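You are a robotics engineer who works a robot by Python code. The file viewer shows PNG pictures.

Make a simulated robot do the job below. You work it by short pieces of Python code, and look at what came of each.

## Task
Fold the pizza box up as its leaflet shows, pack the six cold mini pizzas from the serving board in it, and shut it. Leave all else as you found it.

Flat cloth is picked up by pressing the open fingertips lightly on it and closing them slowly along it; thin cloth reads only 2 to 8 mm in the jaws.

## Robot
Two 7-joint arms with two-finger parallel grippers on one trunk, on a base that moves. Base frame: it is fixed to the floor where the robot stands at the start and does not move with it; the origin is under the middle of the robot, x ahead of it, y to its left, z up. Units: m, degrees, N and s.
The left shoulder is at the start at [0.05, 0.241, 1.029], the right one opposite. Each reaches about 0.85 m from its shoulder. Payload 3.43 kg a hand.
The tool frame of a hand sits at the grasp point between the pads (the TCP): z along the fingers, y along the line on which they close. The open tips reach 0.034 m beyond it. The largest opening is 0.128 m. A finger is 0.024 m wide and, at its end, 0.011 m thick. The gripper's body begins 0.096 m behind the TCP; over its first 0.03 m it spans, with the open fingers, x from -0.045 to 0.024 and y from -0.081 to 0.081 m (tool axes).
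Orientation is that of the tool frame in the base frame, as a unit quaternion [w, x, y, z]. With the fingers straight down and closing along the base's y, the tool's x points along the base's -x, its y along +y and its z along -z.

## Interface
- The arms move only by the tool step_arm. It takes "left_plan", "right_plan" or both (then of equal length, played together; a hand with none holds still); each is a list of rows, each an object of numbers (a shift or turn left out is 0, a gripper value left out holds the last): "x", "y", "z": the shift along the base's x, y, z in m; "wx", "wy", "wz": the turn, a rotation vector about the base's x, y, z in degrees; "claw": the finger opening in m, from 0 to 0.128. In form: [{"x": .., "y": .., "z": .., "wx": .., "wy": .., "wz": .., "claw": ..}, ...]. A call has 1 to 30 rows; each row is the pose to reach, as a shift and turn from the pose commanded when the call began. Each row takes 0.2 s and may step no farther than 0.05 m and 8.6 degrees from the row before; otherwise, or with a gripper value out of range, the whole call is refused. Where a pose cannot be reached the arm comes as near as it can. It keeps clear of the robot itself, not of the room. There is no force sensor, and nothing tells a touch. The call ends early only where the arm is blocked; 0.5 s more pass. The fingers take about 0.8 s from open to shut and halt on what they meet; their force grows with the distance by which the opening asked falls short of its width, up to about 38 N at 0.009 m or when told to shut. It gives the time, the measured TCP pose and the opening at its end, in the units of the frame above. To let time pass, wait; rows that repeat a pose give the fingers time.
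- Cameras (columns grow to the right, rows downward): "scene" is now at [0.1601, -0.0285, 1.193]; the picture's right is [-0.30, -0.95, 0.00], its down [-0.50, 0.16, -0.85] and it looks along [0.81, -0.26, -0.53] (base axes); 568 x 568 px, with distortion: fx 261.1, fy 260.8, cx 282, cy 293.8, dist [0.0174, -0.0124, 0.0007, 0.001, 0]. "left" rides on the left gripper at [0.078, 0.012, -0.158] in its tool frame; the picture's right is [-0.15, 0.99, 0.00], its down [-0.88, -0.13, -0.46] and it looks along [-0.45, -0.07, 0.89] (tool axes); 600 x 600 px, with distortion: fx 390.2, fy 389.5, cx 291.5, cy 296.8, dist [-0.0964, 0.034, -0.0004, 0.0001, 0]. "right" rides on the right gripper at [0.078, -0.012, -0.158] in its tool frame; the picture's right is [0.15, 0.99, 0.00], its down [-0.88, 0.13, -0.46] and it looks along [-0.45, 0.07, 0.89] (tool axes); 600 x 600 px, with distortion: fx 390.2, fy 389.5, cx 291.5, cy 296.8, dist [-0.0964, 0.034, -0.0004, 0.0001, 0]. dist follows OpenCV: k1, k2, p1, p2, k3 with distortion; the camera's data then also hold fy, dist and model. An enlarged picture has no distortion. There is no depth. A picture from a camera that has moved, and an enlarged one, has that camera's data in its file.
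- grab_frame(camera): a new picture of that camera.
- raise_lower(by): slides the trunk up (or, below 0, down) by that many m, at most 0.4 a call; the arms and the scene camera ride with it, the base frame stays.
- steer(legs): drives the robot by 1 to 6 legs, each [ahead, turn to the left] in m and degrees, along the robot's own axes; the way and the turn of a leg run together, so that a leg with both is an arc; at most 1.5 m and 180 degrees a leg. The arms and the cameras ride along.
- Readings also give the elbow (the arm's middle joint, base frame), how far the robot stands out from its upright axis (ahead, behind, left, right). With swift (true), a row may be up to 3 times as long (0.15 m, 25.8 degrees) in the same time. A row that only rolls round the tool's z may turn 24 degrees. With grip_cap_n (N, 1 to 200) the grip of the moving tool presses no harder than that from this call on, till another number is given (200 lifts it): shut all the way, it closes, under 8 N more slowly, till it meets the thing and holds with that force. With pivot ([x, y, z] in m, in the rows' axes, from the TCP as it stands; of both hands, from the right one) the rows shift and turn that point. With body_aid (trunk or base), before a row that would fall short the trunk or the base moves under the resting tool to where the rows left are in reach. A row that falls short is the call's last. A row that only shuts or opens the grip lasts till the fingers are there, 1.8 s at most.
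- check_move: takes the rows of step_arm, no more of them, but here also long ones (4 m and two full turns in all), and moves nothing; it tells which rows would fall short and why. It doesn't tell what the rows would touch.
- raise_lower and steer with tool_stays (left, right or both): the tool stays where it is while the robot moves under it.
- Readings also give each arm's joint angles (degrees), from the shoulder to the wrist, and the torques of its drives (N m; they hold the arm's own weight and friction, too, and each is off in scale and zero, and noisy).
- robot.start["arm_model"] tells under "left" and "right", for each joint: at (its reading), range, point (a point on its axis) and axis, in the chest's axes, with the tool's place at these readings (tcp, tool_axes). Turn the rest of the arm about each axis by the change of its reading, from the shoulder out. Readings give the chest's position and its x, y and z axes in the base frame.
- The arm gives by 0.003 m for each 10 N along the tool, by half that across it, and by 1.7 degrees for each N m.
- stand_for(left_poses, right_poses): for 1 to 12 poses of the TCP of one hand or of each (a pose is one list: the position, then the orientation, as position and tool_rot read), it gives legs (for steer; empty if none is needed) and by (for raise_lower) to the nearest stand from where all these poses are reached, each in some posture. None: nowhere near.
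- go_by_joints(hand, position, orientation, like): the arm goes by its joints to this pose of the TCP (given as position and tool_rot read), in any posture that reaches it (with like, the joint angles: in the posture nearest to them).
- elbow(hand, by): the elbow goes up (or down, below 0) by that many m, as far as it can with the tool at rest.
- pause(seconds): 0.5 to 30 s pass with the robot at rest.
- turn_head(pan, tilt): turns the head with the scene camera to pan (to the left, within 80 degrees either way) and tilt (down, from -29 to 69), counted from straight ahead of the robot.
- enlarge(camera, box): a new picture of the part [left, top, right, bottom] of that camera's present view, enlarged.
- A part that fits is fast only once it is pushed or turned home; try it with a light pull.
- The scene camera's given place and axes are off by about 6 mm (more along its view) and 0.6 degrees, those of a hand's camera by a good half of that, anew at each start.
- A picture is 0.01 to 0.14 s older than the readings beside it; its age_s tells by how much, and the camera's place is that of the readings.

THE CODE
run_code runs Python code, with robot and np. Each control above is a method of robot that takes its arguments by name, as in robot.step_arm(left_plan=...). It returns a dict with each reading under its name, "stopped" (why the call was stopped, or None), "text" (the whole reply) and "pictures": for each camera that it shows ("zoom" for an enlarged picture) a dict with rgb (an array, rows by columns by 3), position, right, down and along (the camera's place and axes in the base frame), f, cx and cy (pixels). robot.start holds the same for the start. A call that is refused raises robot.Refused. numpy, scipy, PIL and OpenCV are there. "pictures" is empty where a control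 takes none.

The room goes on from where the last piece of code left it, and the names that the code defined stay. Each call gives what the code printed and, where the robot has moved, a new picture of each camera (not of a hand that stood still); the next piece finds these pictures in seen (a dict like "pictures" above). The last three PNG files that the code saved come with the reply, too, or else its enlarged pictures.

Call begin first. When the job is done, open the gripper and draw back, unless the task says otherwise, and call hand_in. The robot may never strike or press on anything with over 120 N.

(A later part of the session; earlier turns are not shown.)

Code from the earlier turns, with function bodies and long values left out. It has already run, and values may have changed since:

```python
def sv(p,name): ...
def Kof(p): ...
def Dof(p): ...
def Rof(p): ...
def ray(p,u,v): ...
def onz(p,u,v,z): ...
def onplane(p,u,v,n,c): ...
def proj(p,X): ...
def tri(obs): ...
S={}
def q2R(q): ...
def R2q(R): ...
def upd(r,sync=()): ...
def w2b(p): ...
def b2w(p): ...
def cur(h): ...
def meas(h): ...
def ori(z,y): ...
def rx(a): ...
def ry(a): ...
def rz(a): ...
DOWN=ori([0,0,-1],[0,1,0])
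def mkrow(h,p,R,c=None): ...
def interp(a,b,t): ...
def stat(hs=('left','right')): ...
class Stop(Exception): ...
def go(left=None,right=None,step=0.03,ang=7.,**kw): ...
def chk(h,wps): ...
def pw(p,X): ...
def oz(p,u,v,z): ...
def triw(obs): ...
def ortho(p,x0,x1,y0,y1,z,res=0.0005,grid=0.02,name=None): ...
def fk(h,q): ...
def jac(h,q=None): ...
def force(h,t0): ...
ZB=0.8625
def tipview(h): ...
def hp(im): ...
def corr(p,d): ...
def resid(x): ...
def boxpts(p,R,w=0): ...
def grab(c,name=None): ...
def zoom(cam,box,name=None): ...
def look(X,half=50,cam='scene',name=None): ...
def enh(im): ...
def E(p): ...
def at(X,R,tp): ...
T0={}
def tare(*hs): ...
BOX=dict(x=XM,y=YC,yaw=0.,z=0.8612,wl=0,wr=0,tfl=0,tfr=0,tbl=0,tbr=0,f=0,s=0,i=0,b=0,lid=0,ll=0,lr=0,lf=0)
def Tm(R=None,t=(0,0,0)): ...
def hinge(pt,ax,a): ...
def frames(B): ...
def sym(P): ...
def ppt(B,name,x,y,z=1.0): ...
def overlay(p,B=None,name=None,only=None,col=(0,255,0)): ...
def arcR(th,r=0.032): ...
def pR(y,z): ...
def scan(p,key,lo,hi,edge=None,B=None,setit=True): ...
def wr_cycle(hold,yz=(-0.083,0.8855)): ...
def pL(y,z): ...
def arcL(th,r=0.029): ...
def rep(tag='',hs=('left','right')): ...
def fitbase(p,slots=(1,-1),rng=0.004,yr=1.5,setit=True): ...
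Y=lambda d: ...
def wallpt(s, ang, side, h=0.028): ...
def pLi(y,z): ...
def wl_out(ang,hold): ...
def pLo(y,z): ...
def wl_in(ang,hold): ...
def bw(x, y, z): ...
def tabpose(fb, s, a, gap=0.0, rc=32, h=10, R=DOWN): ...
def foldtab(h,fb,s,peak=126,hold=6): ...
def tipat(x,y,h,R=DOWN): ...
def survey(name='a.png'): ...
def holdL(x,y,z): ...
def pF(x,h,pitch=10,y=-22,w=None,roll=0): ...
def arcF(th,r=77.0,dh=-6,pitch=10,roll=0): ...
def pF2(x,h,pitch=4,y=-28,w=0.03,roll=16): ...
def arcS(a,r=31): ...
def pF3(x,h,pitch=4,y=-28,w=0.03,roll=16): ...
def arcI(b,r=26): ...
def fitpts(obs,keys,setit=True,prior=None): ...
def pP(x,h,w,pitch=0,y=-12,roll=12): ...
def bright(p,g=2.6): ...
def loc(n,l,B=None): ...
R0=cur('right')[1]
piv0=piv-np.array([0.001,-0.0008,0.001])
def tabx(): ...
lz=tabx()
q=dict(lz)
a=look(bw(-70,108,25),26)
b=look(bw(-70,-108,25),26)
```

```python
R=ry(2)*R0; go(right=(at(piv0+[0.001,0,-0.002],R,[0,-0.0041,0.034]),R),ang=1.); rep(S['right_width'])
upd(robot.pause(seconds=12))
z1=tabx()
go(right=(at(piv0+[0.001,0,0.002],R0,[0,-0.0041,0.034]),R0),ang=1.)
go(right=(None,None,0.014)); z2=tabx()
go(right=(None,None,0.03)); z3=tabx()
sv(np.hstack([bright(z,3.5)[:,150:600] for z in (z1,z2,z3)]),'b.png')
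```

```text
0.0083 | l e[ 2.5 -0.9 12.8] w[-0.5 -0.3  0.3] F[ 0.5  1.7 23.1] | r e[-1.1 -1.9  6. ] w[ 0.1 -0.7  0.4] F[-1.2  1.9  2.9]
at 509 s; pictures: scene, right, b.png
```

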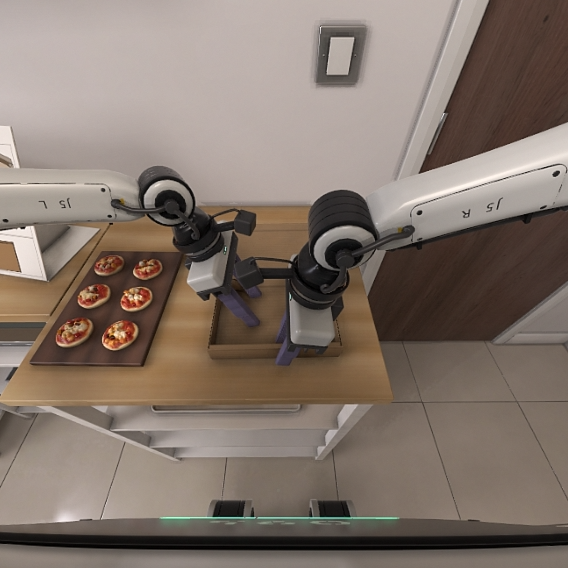

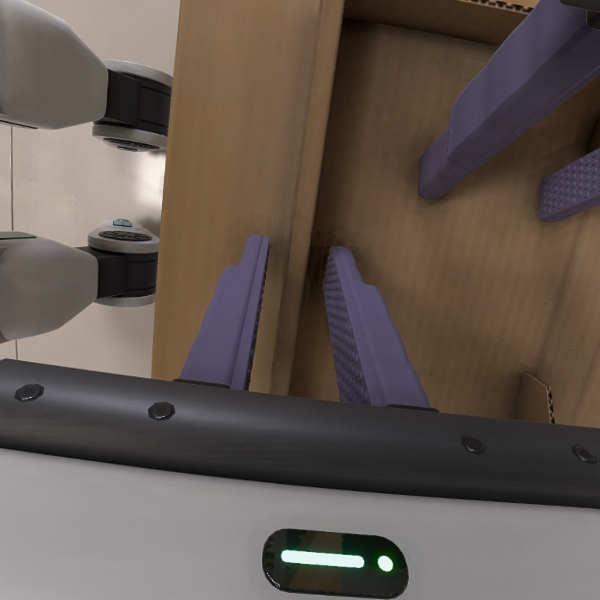

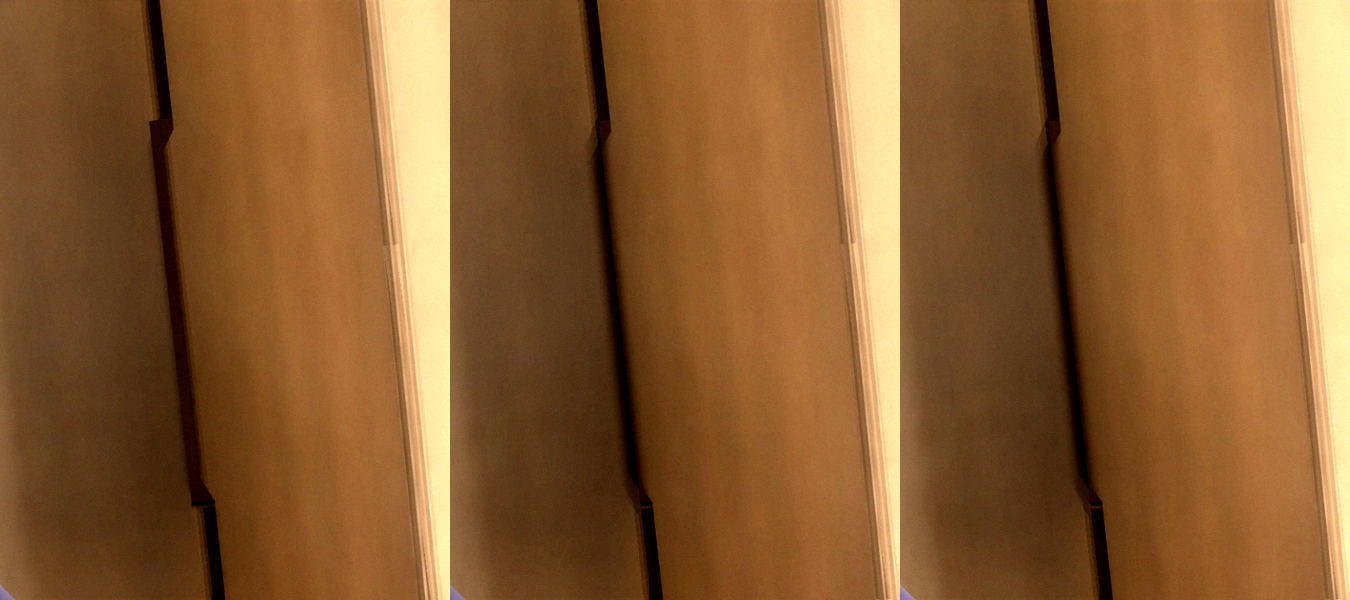

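```python
go(right=(cur('right')[0]+[0,0,0.05],None),step=0.012)
RV=rz(BOX['yaw'])*rx(12)*rz(-90)*DOWN
def pS(h): return (at(bw(-70,-15,h),RV,[-0.011,0,0.034]),RV)
go(right=pS(55)+(0.0,)); go(right=pS(44),step=0.004); tare('right')
for h in (41,39,37,35,33,31):
    go(right=pS(h)); rep(h,['right'])
upd(robot.pause(seconds=5)); z1=tabx()
go(right=pS(70),step=0.01); z2=tabx()
sv(np.hstack([bright(z,3.5)[:,150:600] for z in (z1,z2)]),'b.png')
go(right=tipat(-20,-220,110,rz(-90)*DOWN))
sv(bright(look(bw(-72,-62,3),50,'left'),3.5),'a.png')
```

```text
41 | r e[ 1.6 -1.5  1.6] w[ 0.2 -0.3 -0.1] F[ 0.9  0.9 -1.5]
39 | r e[ 1.4 -1.1  2.8] w[ 0.2 -0.2 -0.1] F[ 1.4  2.8 -2.7]
37 | r e[ 1.  -0.5  3.3] w[ 0.2 -0.4 -0.2] F[2.2 0.3 1.5]
35 | r e[ 2.5 -1.6  3.9] w[ 0.2 -0.5 -0.1] F[ 0.5 -0.7  6.2]
33 | r e[ 2.4 -1.6  5.4] w[ 0.3 -0.4 -0.2] F[2.7 2.6 7.3]
31 | r e[ 3.6 -2.1  3.7] w[ 0.2 -0.5 -0.1] F[5.1 0.6 3.6]
at 524 s; pictures: scene, right, b.png, a.png
```

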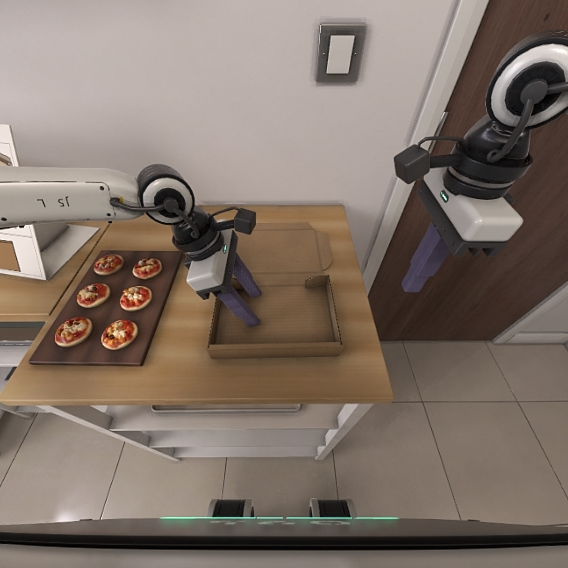

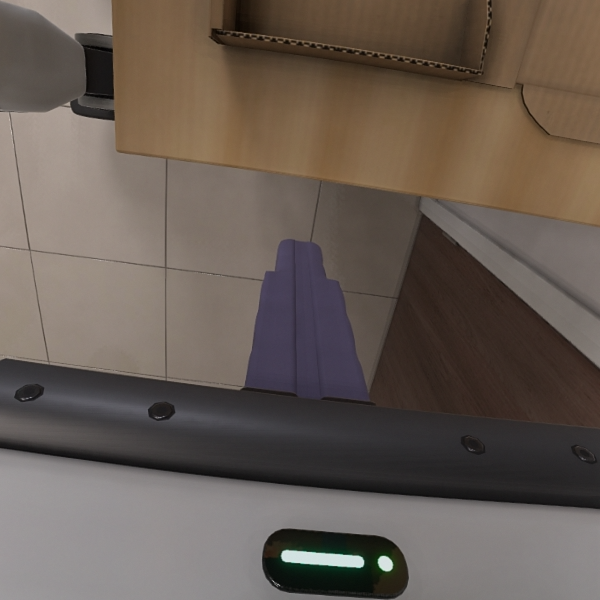

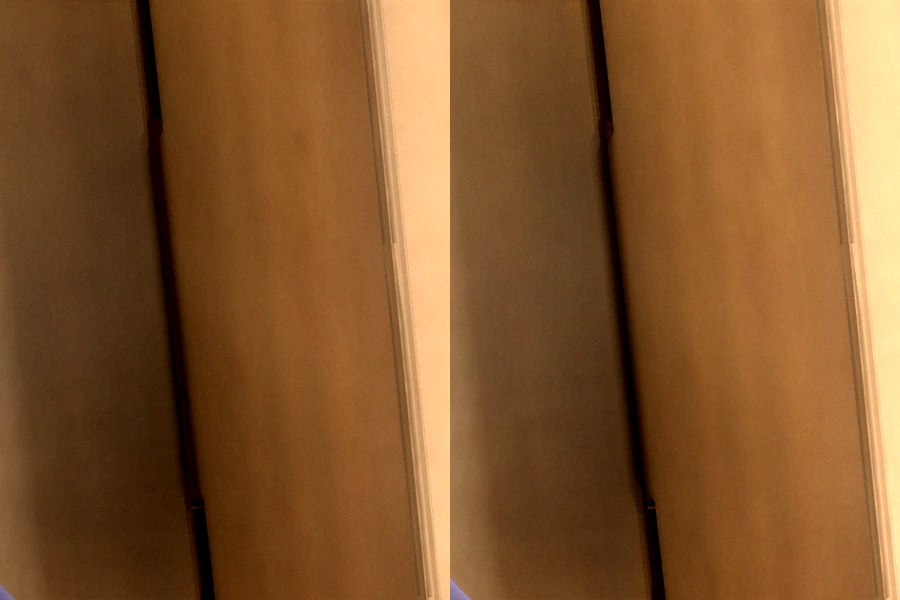

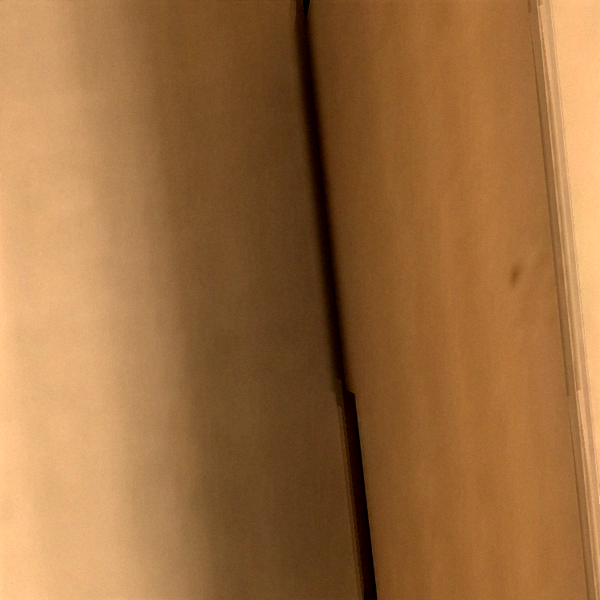

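```python
go(left=(cur('left')[0]+[0,0,0.02],None),step=0.005); go(left=(cur('left')[0]+[0,0.02,0.08],None))
go(left=([0.48,0.22,1.02],DOWN,0.12),ang=8)
BOX.update(f=89,s=93,i=86)
a=look([0.50,0.013,0.88],90); b=look([0.74,0.013,0.86],62)
print(scan(a,'wl',80,100),scan(a,'wr',80,100))
sv(np.hstack([overlay(a),overlay(b)]),'a.png')
ortho(b,0.60,0.86,-0.16,0.19,ZB,res=0.0004,name='b.png');
```

```text
(90.0, -18.9) (92.5, -27.1)
at 529 s; pictures: scene, left, a.png, b.png
```

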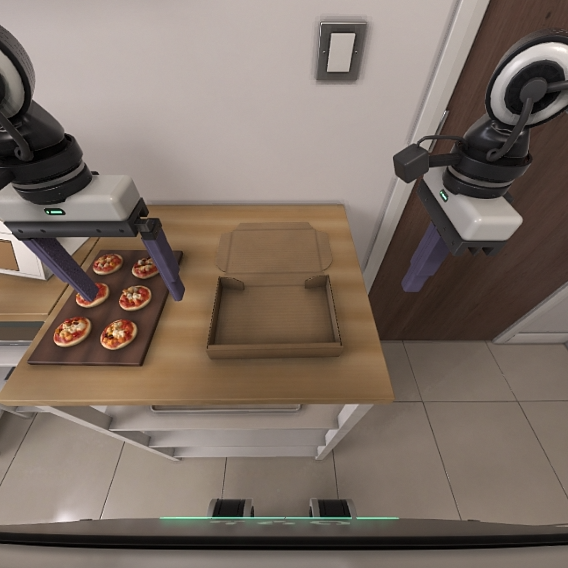

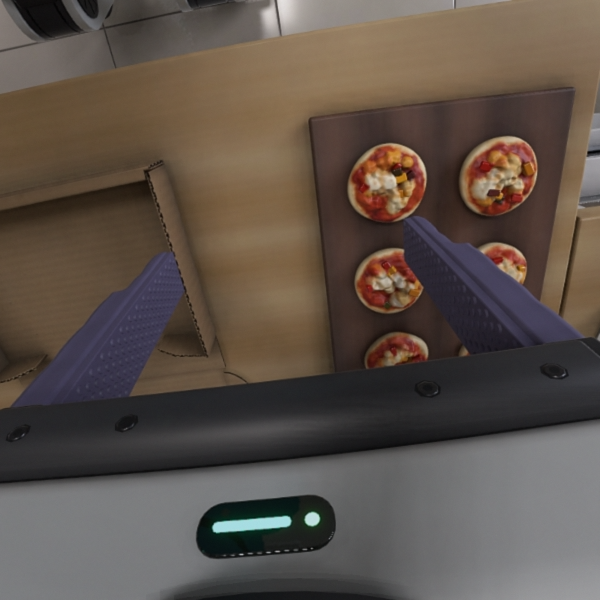

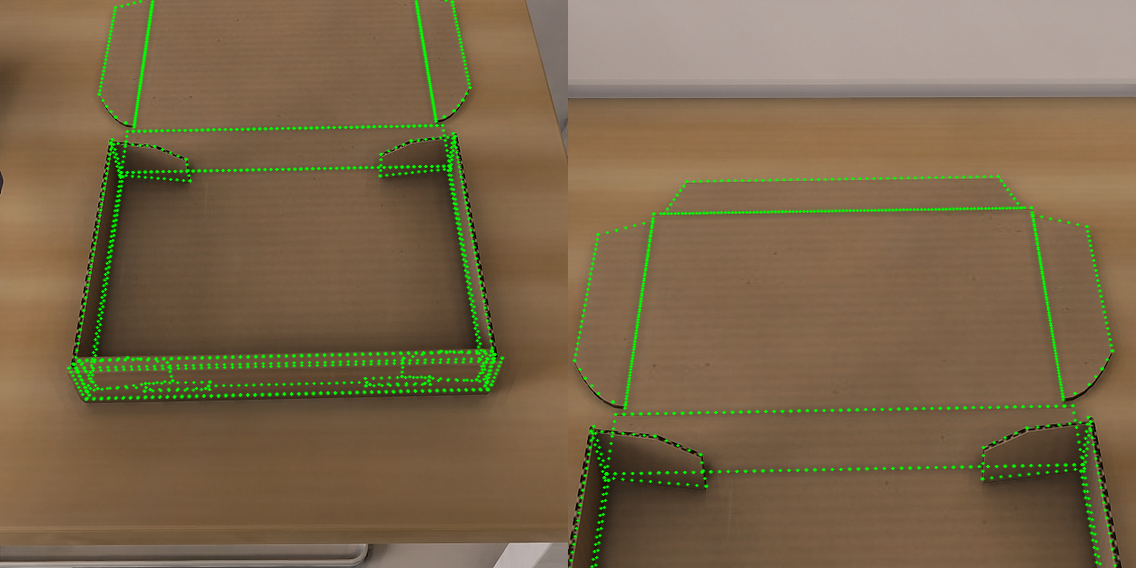

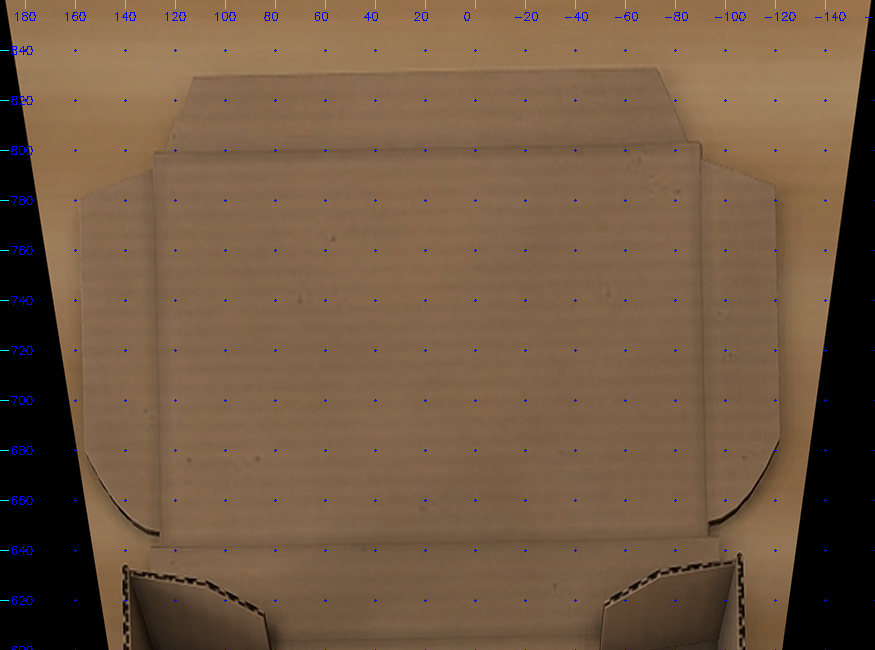

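```python
BOX.update(x=0.5208,y=0.0136,yaw=1.1)
RH2=rz(BOX['yaw'])*ry(-15)*DOWN
def holdL2(x,y,h): return (at(bw(x,y,h),RH2,[0.011,0,0.034]),RH2)
def pB(x,y,h,pitch=3,roll=1):
    R=rz(BOX['yaw'])*rx(roll)*ry(-pitch)*rz(-90)*DOWN; return (at(bw(x,y,h),R,[0.012,0,0.034]),R)
print(chk('right',[pB(188,-146,60),pB(188,-146,-2),pB(170,-136,50),pB(140,-136,88),pB(75,-136,104)]))
go(left=holdL2(0,15,70)+(0.12,)); go(left=holdL2(0,15,8),step=0.015); tare('left')
go(left=holdL2(0,15,-12),step=0.004)
go(right=pB(188,-147,70)); go(right=pB(188,-147,5),step=0.015); tare('right'); stat(); rep()
```

```text
every row is in reach
left p [0.5214 0.0298 0.8973] err mm [-1.   1.2 12.4] rot err [ 0.1 -0.6  0.1] z [ 0.27  0.01 -0.96] y [-0.02  1.    0.  ] w 0.1207 q [96.8, 17.5, -106.1, 106.9, -103.8, 75.1, -86.4]
right p [ 0.7127 -0.1443  0.902 ] err mm [ 2.7 -2.   2.1] rot err [ 0.1 -0.3 -0.1] z [ 0.06  0.02 -1.  ] y [1.   0.02 0.06] w 0.0 q [94.2, 11.5, -111.3, 44.9, -73.1, 75.6, -59.9]
 | l e[-1.   1.2 12.4] w[ 0.1 -0.6  0.1] F[-3.5  4.4 27.4] | r e[ 2.7 -2.   2.1] w[ 0.1 -0.3 -0.1] F[-0. -0. -0.]
at 538 s; pictures: scene, right, left
```

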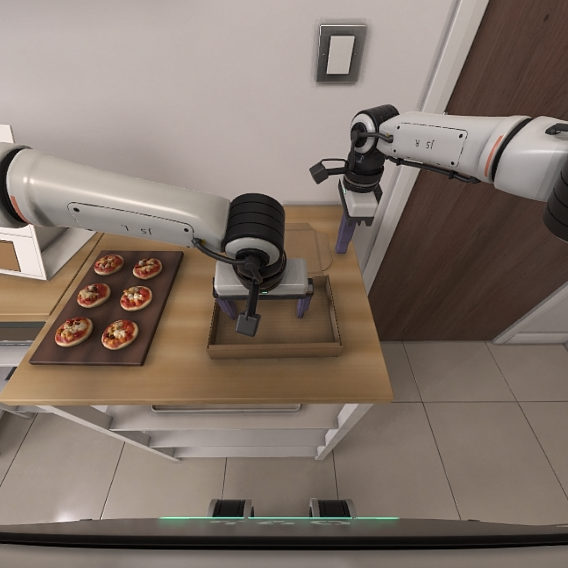

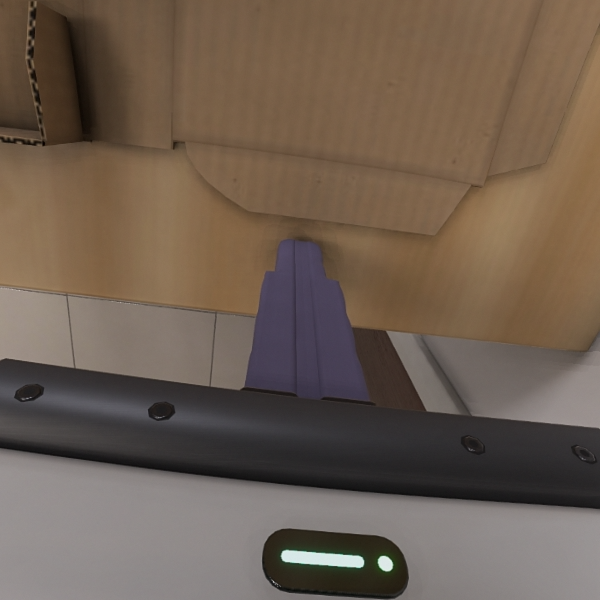

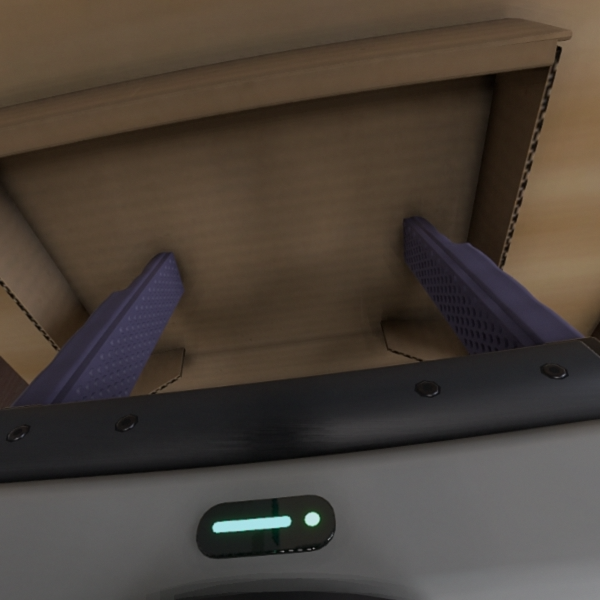

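```python
go(right=pB(198,-146,3,1,0.5),step=0.004); tare('right')
go(right=pB(198,-143,-4.5,1,0.5),step=0.002); rep('down',['right'])
go(right=pB(198,-133.5,-4.5,1,0.5),step=0.002); rep('in')
def arcB(th,y=-133.5,r=114,pitch=1,roll=0.5):
    t=np.radians(th); return pB(83.75+r*np.cos(t),y,r*np.sin(t)-3,pitch,roll)
for t in (2,4,7,11,16):
    go(right=arcB(t),step=0.003); rep(t)
BOX.update(b=10,lid=6)
overlay(grab('right'),name='a.png');
```

```text
down | r e[ 2.9 -3.3  4.3] w[ 0.  -0.5 -0.2] F[ 1.  -1.5  2. ]
in | l e[-0.9  1.1 12.4] w[ 0.1 -0.8  0.1] F[-2.7  3.9 26.6] | r e[ 2.6 -4.6  2.4] w[-0.2 -0.4 -0.1] F[-0.9 -2.9  2.7]
2 | l e[-0.8  1.1 12.4] w[ 0.1 -0.6  0.1] F[-3.7  4.6 27.9] | r e[ 1.6 -4.3 -0.3] w[-0.2 -0.4 -0.2] F[ 1.9 -2.4 -2.1]
4 | l e[-0.8  1.1 12.4] w[ 0.1 -0.6  0.2] F[-3.4  4.3 27. ] | r e[ 1.8 -3.  -0.9] w[-0.2 -0.5 -0.2] F[ 1.2 -2.5 -2.5]
7 | l e[-0.8  1.1 12.4] w[ 0.1 -0.8  0.3] F[-2.6  3.2 26.4] | r e[ 1.3 -2.4  3.3] w[ 0.  -0.5 -0.1] F[ 0.7  0.6 -1.1]
11 | l e[-0.8  1.1 12.4] w[ 0.1 -0.8  0.3] F[-3.3  4.  27.1] | r e[ 1.9 -2.1  2.2] w[ 0.  -0.4 -0.1] F[ 0.1 -0.1 -0.2]
16 | l e[-0.8  1.1 12.4] w[ 0.1 -0.8  0.3] F[-3.1  4.1 27.3] | r e[-0.2 -0.6  1.9] w[ 0.  -0.5 -0.1] F[ 0.6  0.6 -1.2]
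at 546 s; pictures: scene, right, a.png
```

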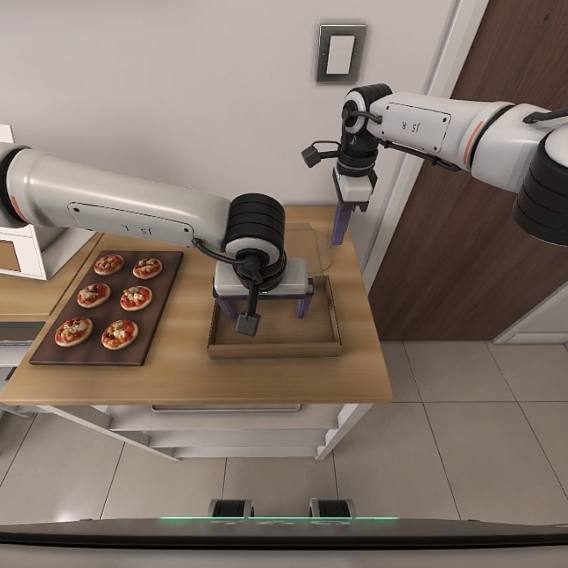

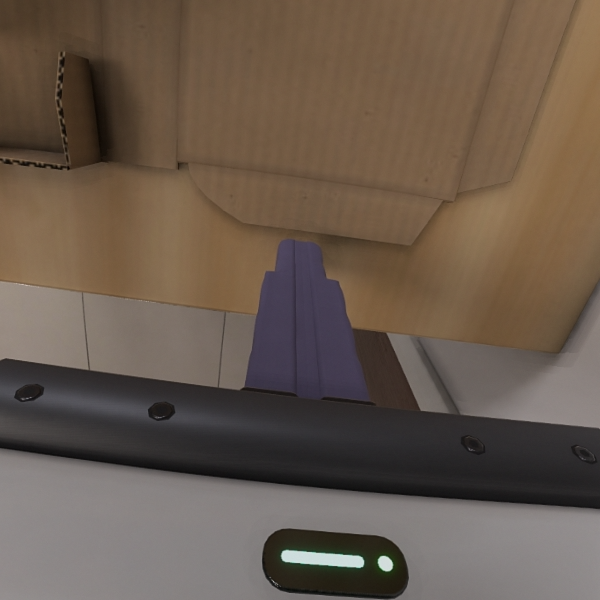

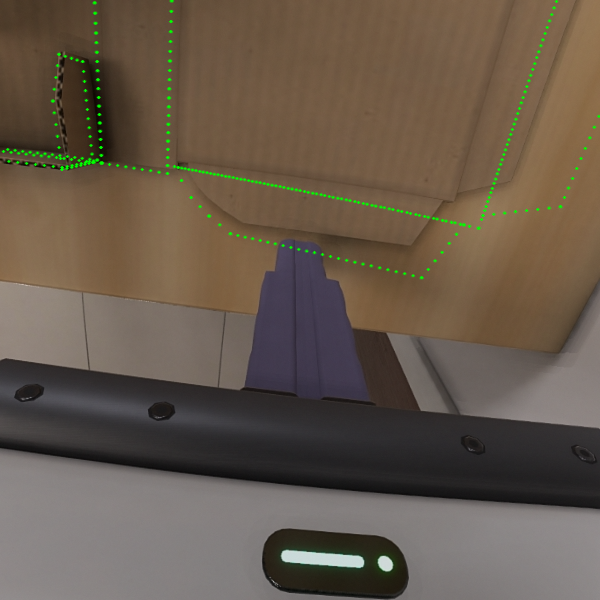

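```python
BOX.update(b=0,lid=0)
go(right=[pB(196,-146,28,1,0.5),pB(198,-146,3,1,0.5)],step=0.008); tare('right')
go(right=pB(198,-143,-5,1,0.5),step=0.002); rep('down',['right'])
for y in (-134,-130,-127):
    go(right=pB(198,y,-5,1,0.5),step=0.002); rep(y,['right'])
overlay(grab('right'),name='a.png')
for t in (2,4,7,11,16):
    go(right=arcB(t,y=-127),step=0.003); rep(t,['right'])
    if force('right',T0['right'])[1]>-2.5: print('lost'); break
BOX.update(b=10,lid=6)
overlay(grab('right'),name='b.png');
```

```text
down | r e[ 1.6 -2.   2.8] w[ 0.  -0.5 -0.2] F[-0.5 -2.   5.3]
-134 | r e[ 1.  -4.2  3.8] w[-0.4 -0.4 -0.1] F[-0.3 -4.5  4. ]
-130 | r e[ 1.2 -6.4  3.9] w[-0.6 -0.2 -0.2] F[-1.3 -8.   4.7]
-127 | r e[ 2.1 -9.2  4. ] w[-0.9 -0.3 -0.3] F[ -1.2 -11.6   4.6]
2 | r e[ 3.  -8.4  0. ] w[-0.9 -0.5 -0.5] F[ 4.6 -8.  -2. ]
4 | r e[ 2.8 -7.4  1.2] w[-0.9 -0.6 -0.6] F[ 4.  -8.3 -2.1]
7 | r e[ 3.6 -7.9  1.3] w[-0.9 -0.5 -0.6] F[ 3.  -8.3 -2.4]
11 | r e[ 2.7 -6.9  2.1] w[-0.8 -0.6 -0.4] F[ 2.8 -7.9 -0.9]
16 | r e[ 3.2 -6.8  1. ] w[-0.8 -0.5 -0.6] F[ 3.5 -6.5 -2.1]
at 556 s; pictures: scene, a.png, b.png
```

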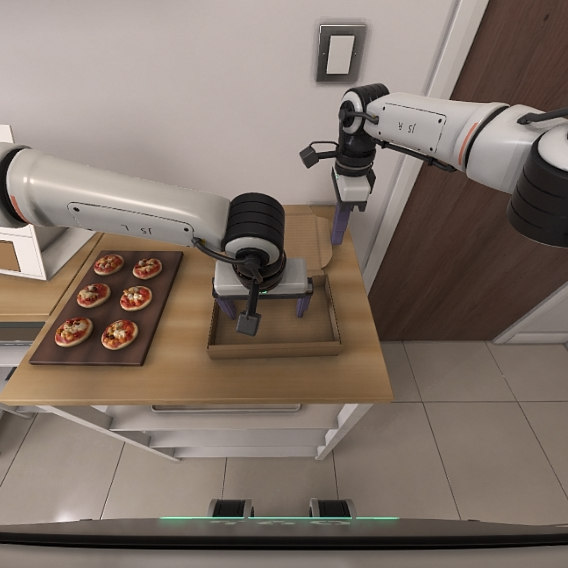

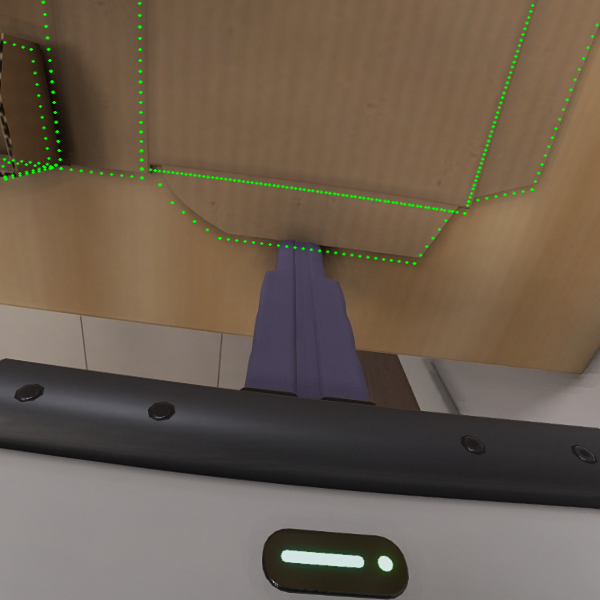

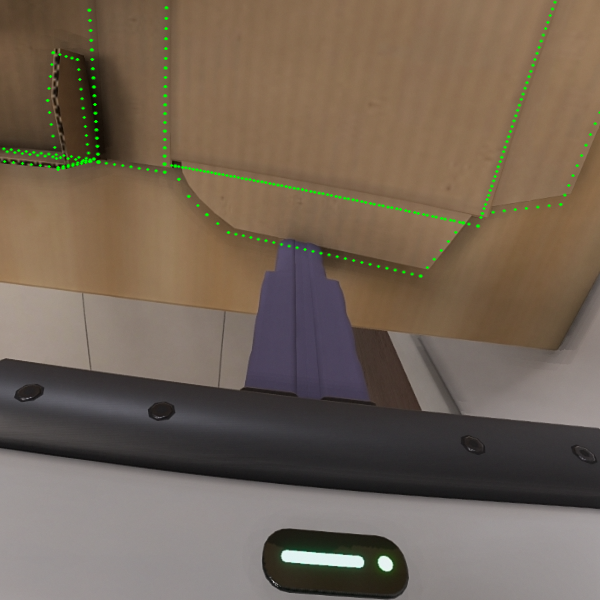

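```python
def arcB(th,y=-126.5,r=114,pitch=1,roll=0.5):
    t=np.radians(th); return pB(86.5+r*np.cos(t),y,r*np.sin(t)-3,pitch,roll)
for t in (22,29,36,44,52,60):
    go(right=arcB(t),step=0.005); rep(t,['right'])
    if force('right',T0['right'])[1]>-2.5: print('lost'); break
BOX.update(b=54,lid=6)
overlay(grab('right'),name='b.png');
```

```text
22 | r e[ 1.6 -0.8  3.4] w[ 0.  -0.5 -0.1] F[ 0.2 -0.4 -0.1]
lost
at 557 s; pictures: scene, right, b.png
```

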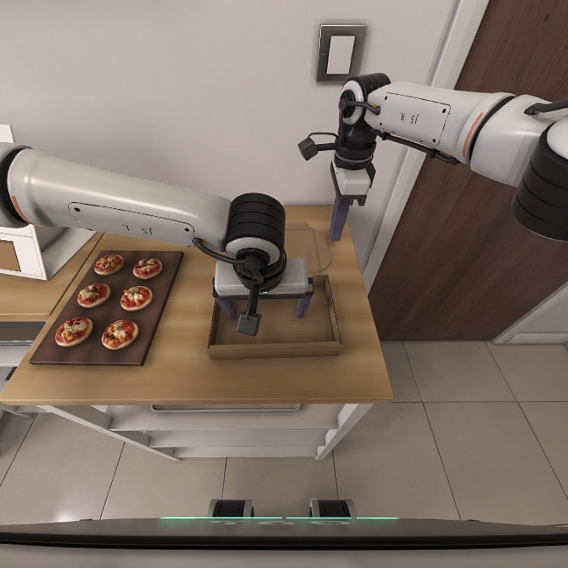

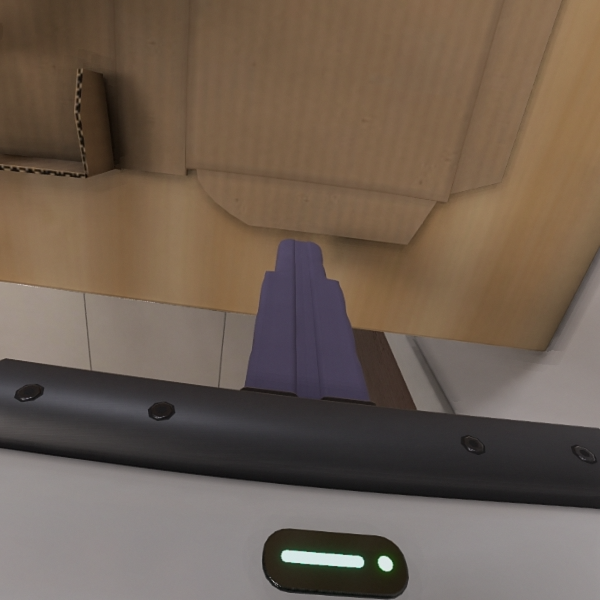

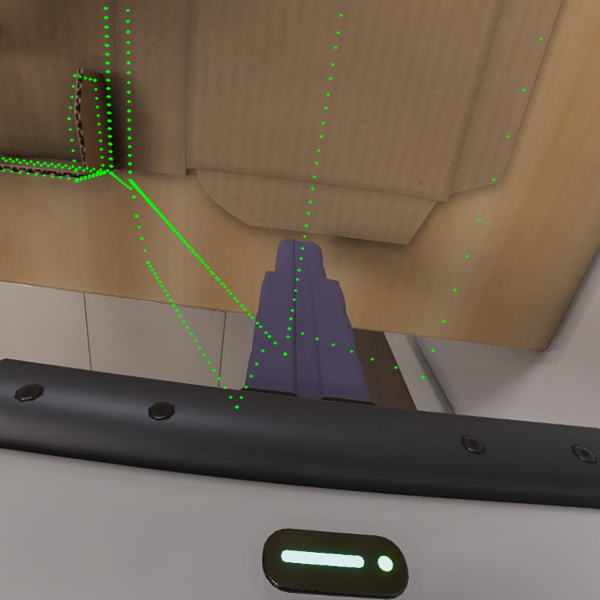

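```python
BOX.update(b=0,lid=0)
go(right=([0.60,-0.33,1.02],rz(-90)*DOWN)); go(right=([0.58,-0.36,1.02],DOWN),ang=8)
go(left=holdL2(0,15,-3),step=0.003); rep(hs=['left'])
p0,R0=cur('left')
go(left=(p0+[0,-0.092,0],R0),step=0.006); rep(hs=['left'])
go(left=(p0+[0,-0.088,0.012],R0),step=0.004)
go(left=(p0+[0,-0.088,0.07],R0),step=0.02); go(left=(p0+[0,0.1,0.09],R0))
b=look([0.70,-0.07,0.86],80)
ortho(b,0.56,0.86,-0.25,0.11,ZB,res=0.0004,name='b.png');
RU=rx(80)*DOWN
print(chk('right',[([0.64,-0.30,0.98],rx(45)*DOWN),([0.70,-0.30,0.90],RU),([0.71,-0.22,0.85],RU),([0.70,-0.20,0.92],RU),([0.61,-0.20,0.98],RU)]))
```

```text
| l e[-0.4  0.7  4.5] w[-0.1 -0.4  0.8] F[0.4 1.  7.2]
 | l e[0.8 2.1 3.6] w[ 0.1 -0.4  0.3] F[-1.4  5.8 12.3]
right hand would fall short: row 2, 3, 4, 5 (row 2: joint 7 at its end (1 is at the shoulder); short by 0.096 m and 34.0 degrees; another posture of the arm reaches the last pose; with body_aid the robot looks for a place from which the rows are in reach)
at 571 s; pictures: scene, right, left, b.png
```

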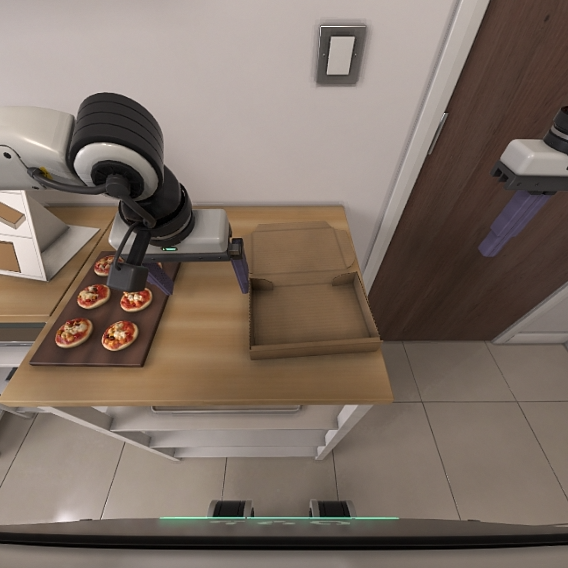

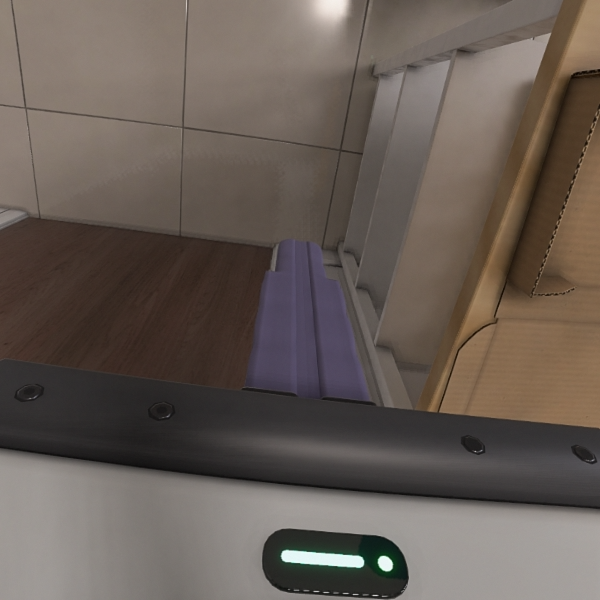

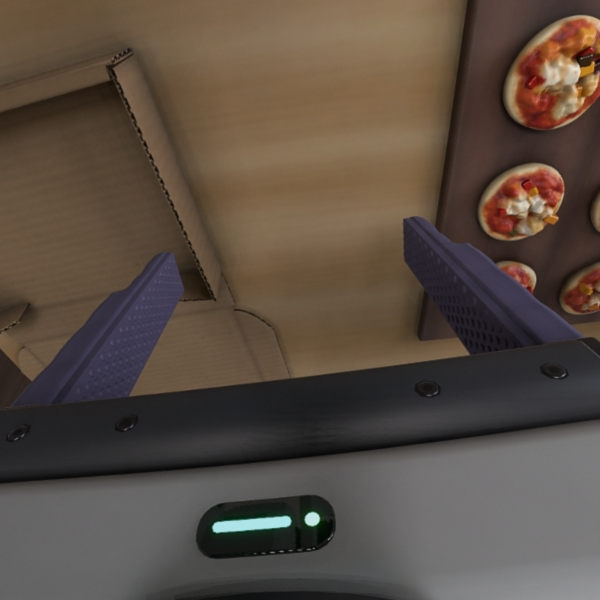

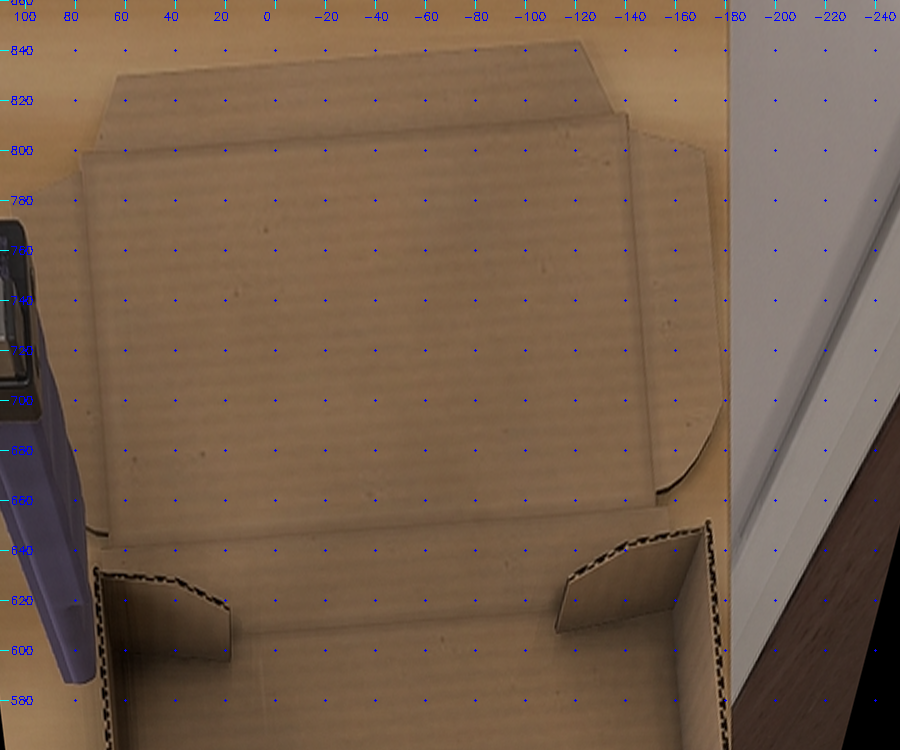

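```python
BOX.update(x=0.5265,y=-0.0526,yaw=4.2)
def pinchF(h,y=0,dx=0):
    R=rz(BOX['yaw'])*rx(-10)*rz(90)*DOWN; return (at(bw(-80.3+dx,y,h),R,[0,0,0.034]),R)
a=look([0.50,-0.05,0.88],90); overlay(a,name='a.png')
go(left=pinchF(80)+(0.035,),ang=8); go(left=pinchF(50),step=0.015)
overlay(grab('left'),name='b.png');
RU=rx(80)*rz(-90)*DOWN
print(chk('right',[([0.60,-0.33,1.0],rz(-90)*DOWN),([0.64,-0.30,0.98],rx(45)*rz(-90)*DOWN),([0.70,-0.30,0.90],RU),([0.71,-0.22,0.85],RU),([0.70,-0.20,0.92],RU),([0.61,-0.20,0.98],RU)]))
```

```text
right hand would fall short: row 3, 4, 5 (row 3: the arm is stretched; short by 0.056 m and 21.0 degrees; another posture of the arm reaches the last pose; with body_aid the robot looks for a place from which the rows are in reach)
at 575 s; pictures: scene, left, a.png, b.png
```

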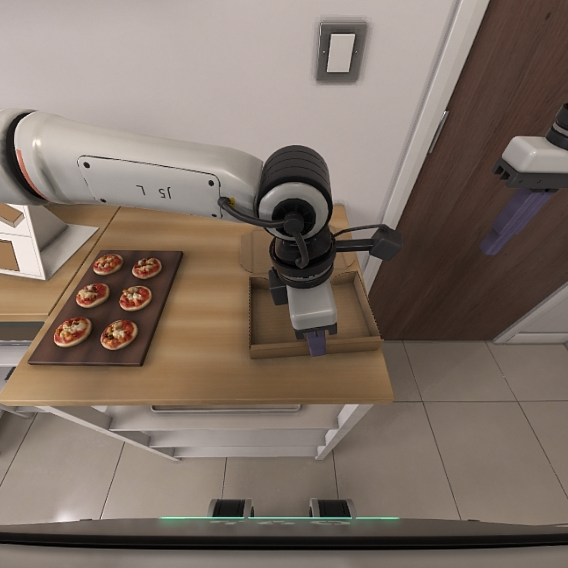

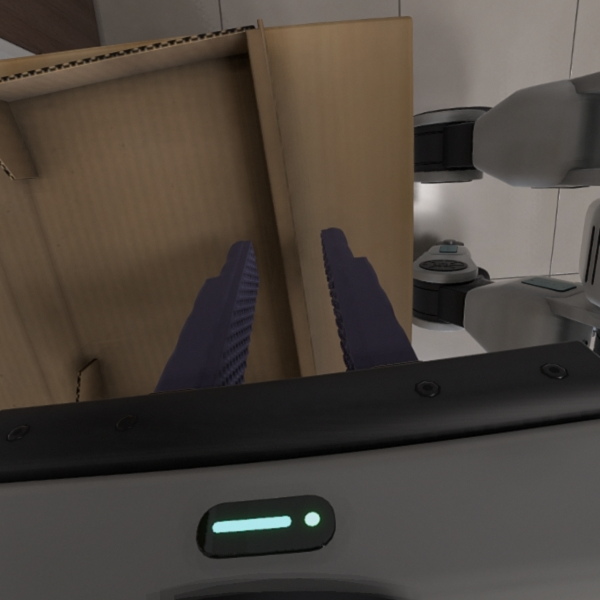

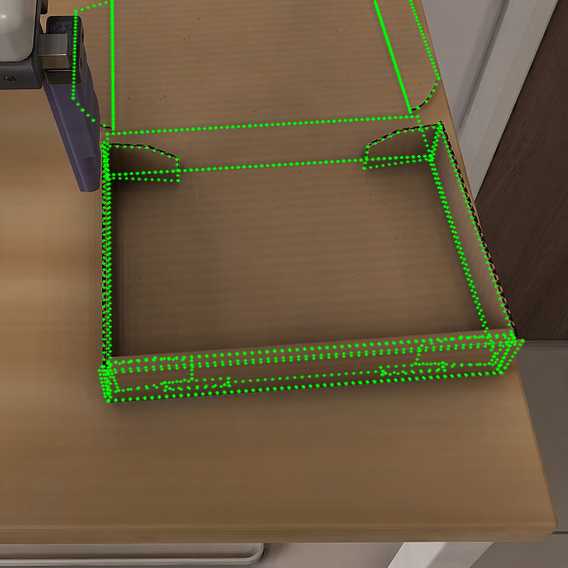

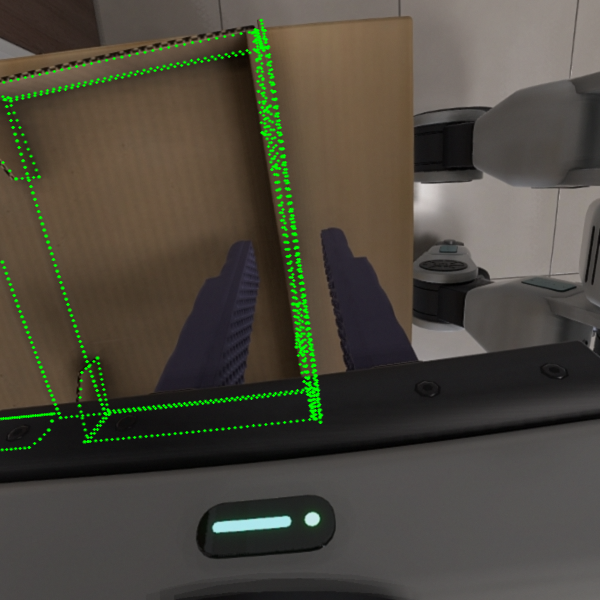

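```python
def movebox(x,y,yaw,cap=20):
    go(left=pinchF(10),step=0.01); tare('left')
    go(left=(None,None,0.0),grip_cap_n=cap); rep(S['left_width'],['left'])
    B0=dict(BOX); wps=[]
    for t in np.linspace(0,1,6)[1:]:
        BOX.update(x=B0['x']+(x-B0['x'])*t,y=B0['y']+(y-B0['y'])*t,yaw=B0['yaw']+(yaw-B0['yaw'])*t); wps.append(pinchF(10))
    go(left=wps,step=0.008,ang=2); rep(S['left_width'],['left'])
    go(left=(None,None,0.035),grip_cap_n=200); go(left=pinchF(70),step=0.015)
movebox(0.485,-0.058,-8)
go(left=([0.42,0.16,1.0],rx(-10)*rz(45)*DOWN))
a=look([0.56,-0.07,0.88],115); overlay(a,name='a.png');
```

```text
0.0089 | l e[-0.6  2.2 -1. ] w[ 0.1 -0.1  0.1] F[ 0.4 -0.7 -1.6]
0.0086 | l e[-0.9  1.3 -0.6] w[ 0.  -0.1  0.2] F[-0.1 -0.9 -0.5]
at 584 s; pictures: scene, left, a.png
```

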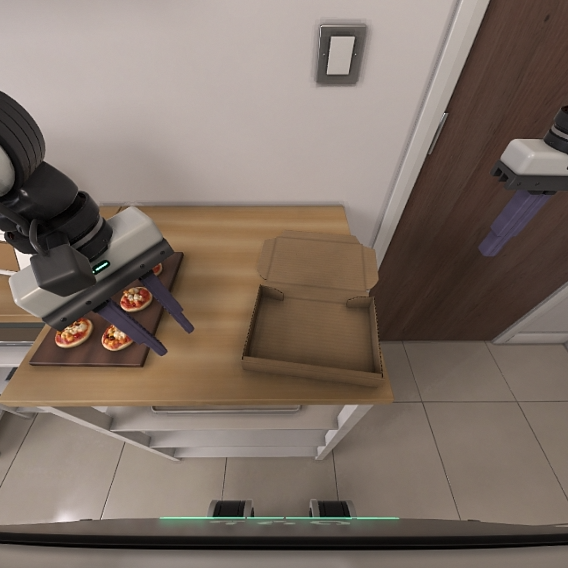

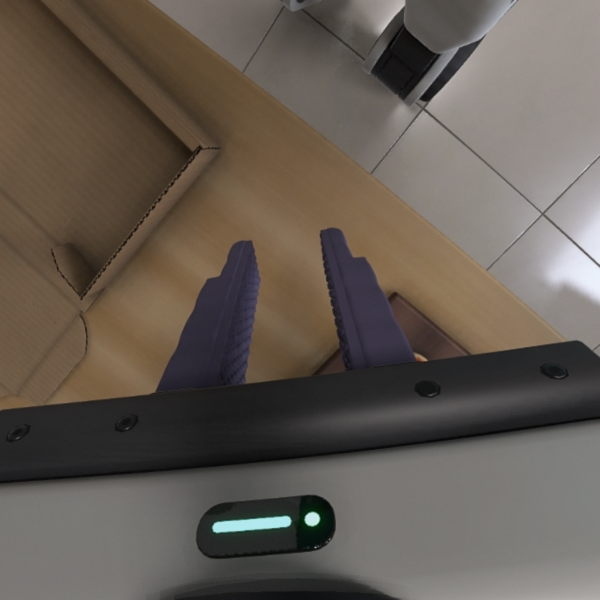

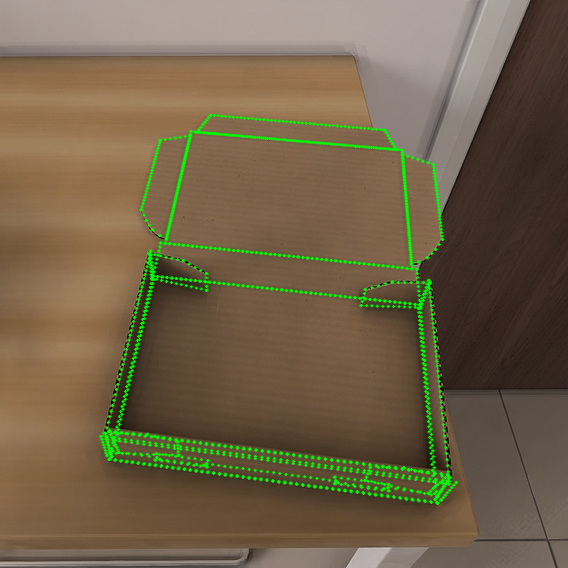

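```python
def pU(x,y,h,yaw=0,dip=4):
    R=rz(BOX['yaw']+yaw)*rx(90-dip)*rz(-90)*DOWN; return (at(bw(x,y,h),R,[0,0,0.034]),R)
def arcU(th,y=-88,r=130,gap=0):
    t=np.radians(th); d=1+gap+12*abs(np.cos(t))+10.5*abs(np.sin(t))
    return pU(83.75+r*np.cos(t)+d*np.sin(t),y,r*np.sin(t)-d*np.cos(t),yaw=np.interp(th,[10,50,90],[-20,0,3]))
pre=[([0.56,-0.36,1.02],rz(-90)*DOWN),([0.60,-0.30,0.98],rz(-20)*rx(45)*rz(-90)*DOWN),pU(205,-175,40,-20),pU(205,-175,-24,-20),arcU(0,-103,gap=10)]
print(chk('right',pre+[arcU(15,-103),arcU(30),arcU(45),arcU(60),arcU(90),arcU(97)]))
print(bw(214,-103,0))
```

```text
every row is in reach
[ 0.6826 -0.1898  0.8612]
at 584 s; pictures: scene
```

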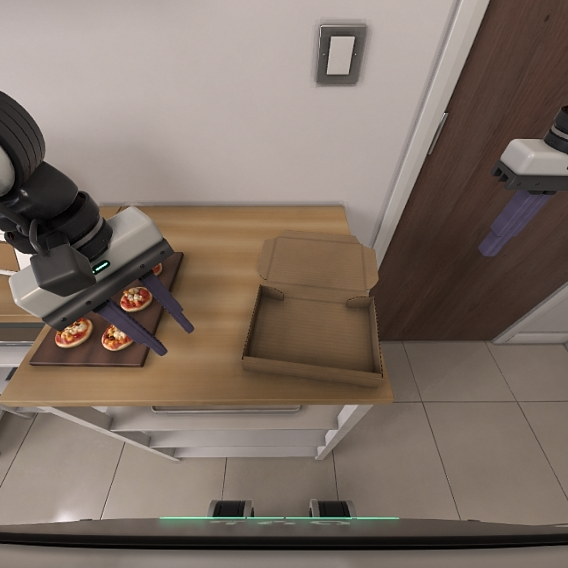

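```python
RH2=rz(BOX['yaw'])*ry(-13)*DOWN
go(left=holdL2(0,20,80)+(0.11,),ang=8); go(left=holdL2(0,20,8),step=0.015); tare('left'); go(left=holdL2(0,20,-7),step=0.004)
go(right=pre[:3],ang=7); go(right=pre[3],step=0.015); go(right=arcU(0,-108,gap=10),step=0.012); tare('right'); stat()
```

```text
left p [ 0.4895 -0.0386  0.8987] err mm [-1.3 -0.   8.9] rot err [-0.1 -0.3  0. ] z [ 0.23 -0.03 -0.97] y [ 0.14  0.99 -0.  ] w 0.1096 q [93.7, 7.5, -102.1, 102.5, -102.5, 77.4, -90.7]
right p [ 0.6651 -0.2247  0.8421] err mm [-0.6 -0.   1.5] rot err [-0.2 -0.1 -0.3] z [ 0.47  0.88 -0.07] y [ 0.88 -0.47  0.  ] w 0.0 q [52.7, 46.4, -88.2, 53.5, 13.6, 57.9, -130.0]
at 598 s; pictures: scene, right, left
```

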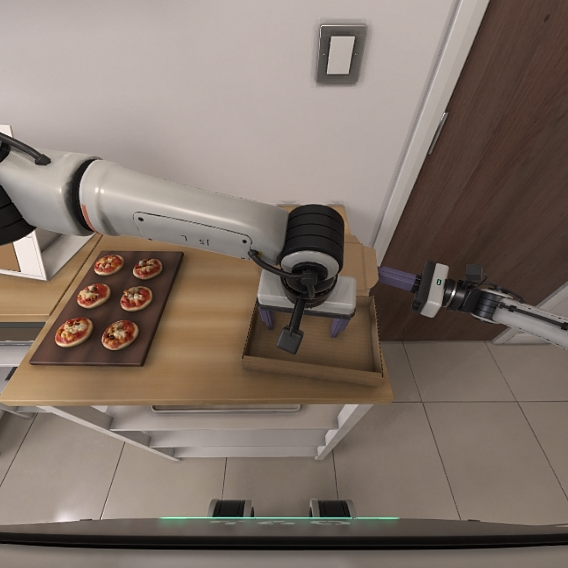

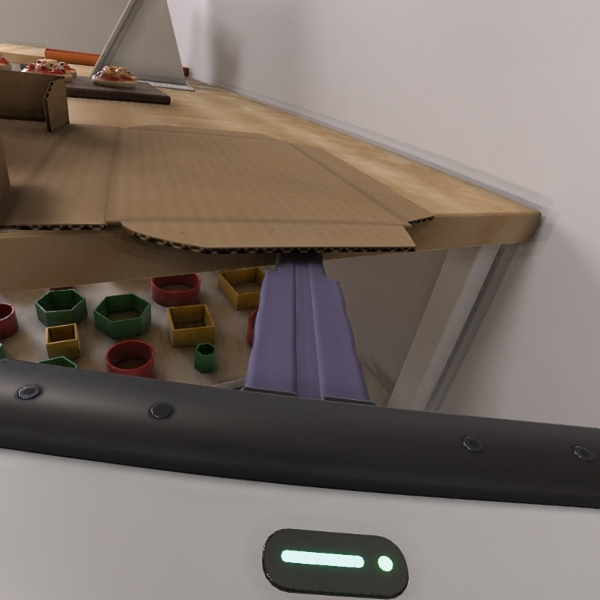

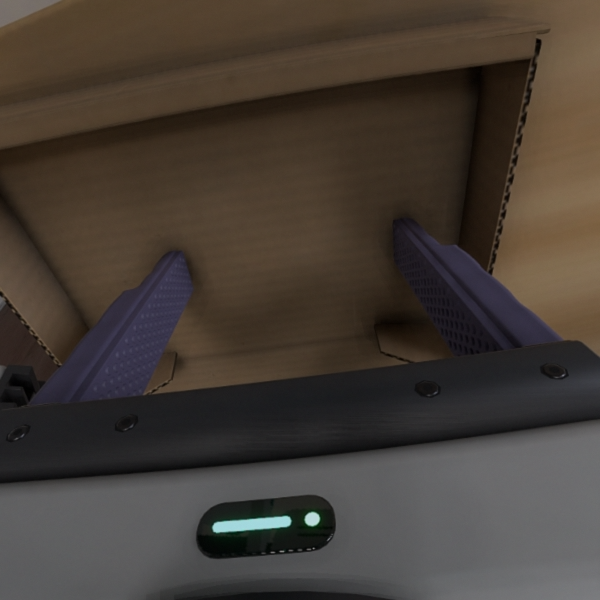

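```python
go(right=[arcU(0,-108),arcU(8,-108),arcU(16,-108)],step=0.008); rep()
go(right=[arcU(t,y) for t,y in ((22,-102),(30,-96),(40,-92),(50,-90),(60,-90))],step=0.01); rep()
BOX.update(b=55,lid=7,lr=8)
overlay(grab('right'),name='a.png');
```

```text
| l e[-1.3 -0.1  8.8] w[-0.1 -0.3  0. ] F[-1.5  2.5 16.8] | r e[ 0.5 -1.4  1.6] w[-0.3 -0.3 -0.5] F[-0.7  0.1 -2.9]
 | l e[1.1 1.6 8.6] w[-0.1 -0.6  0.9] F[ 0.7  5.1 17.6] | r e[ 1.5 -3.4  0.9] w[-0.2 -0.1 -0.3] F[-3.2 -5.4 -4.4]
at 603 s; pictures: scene, right, a.png
```

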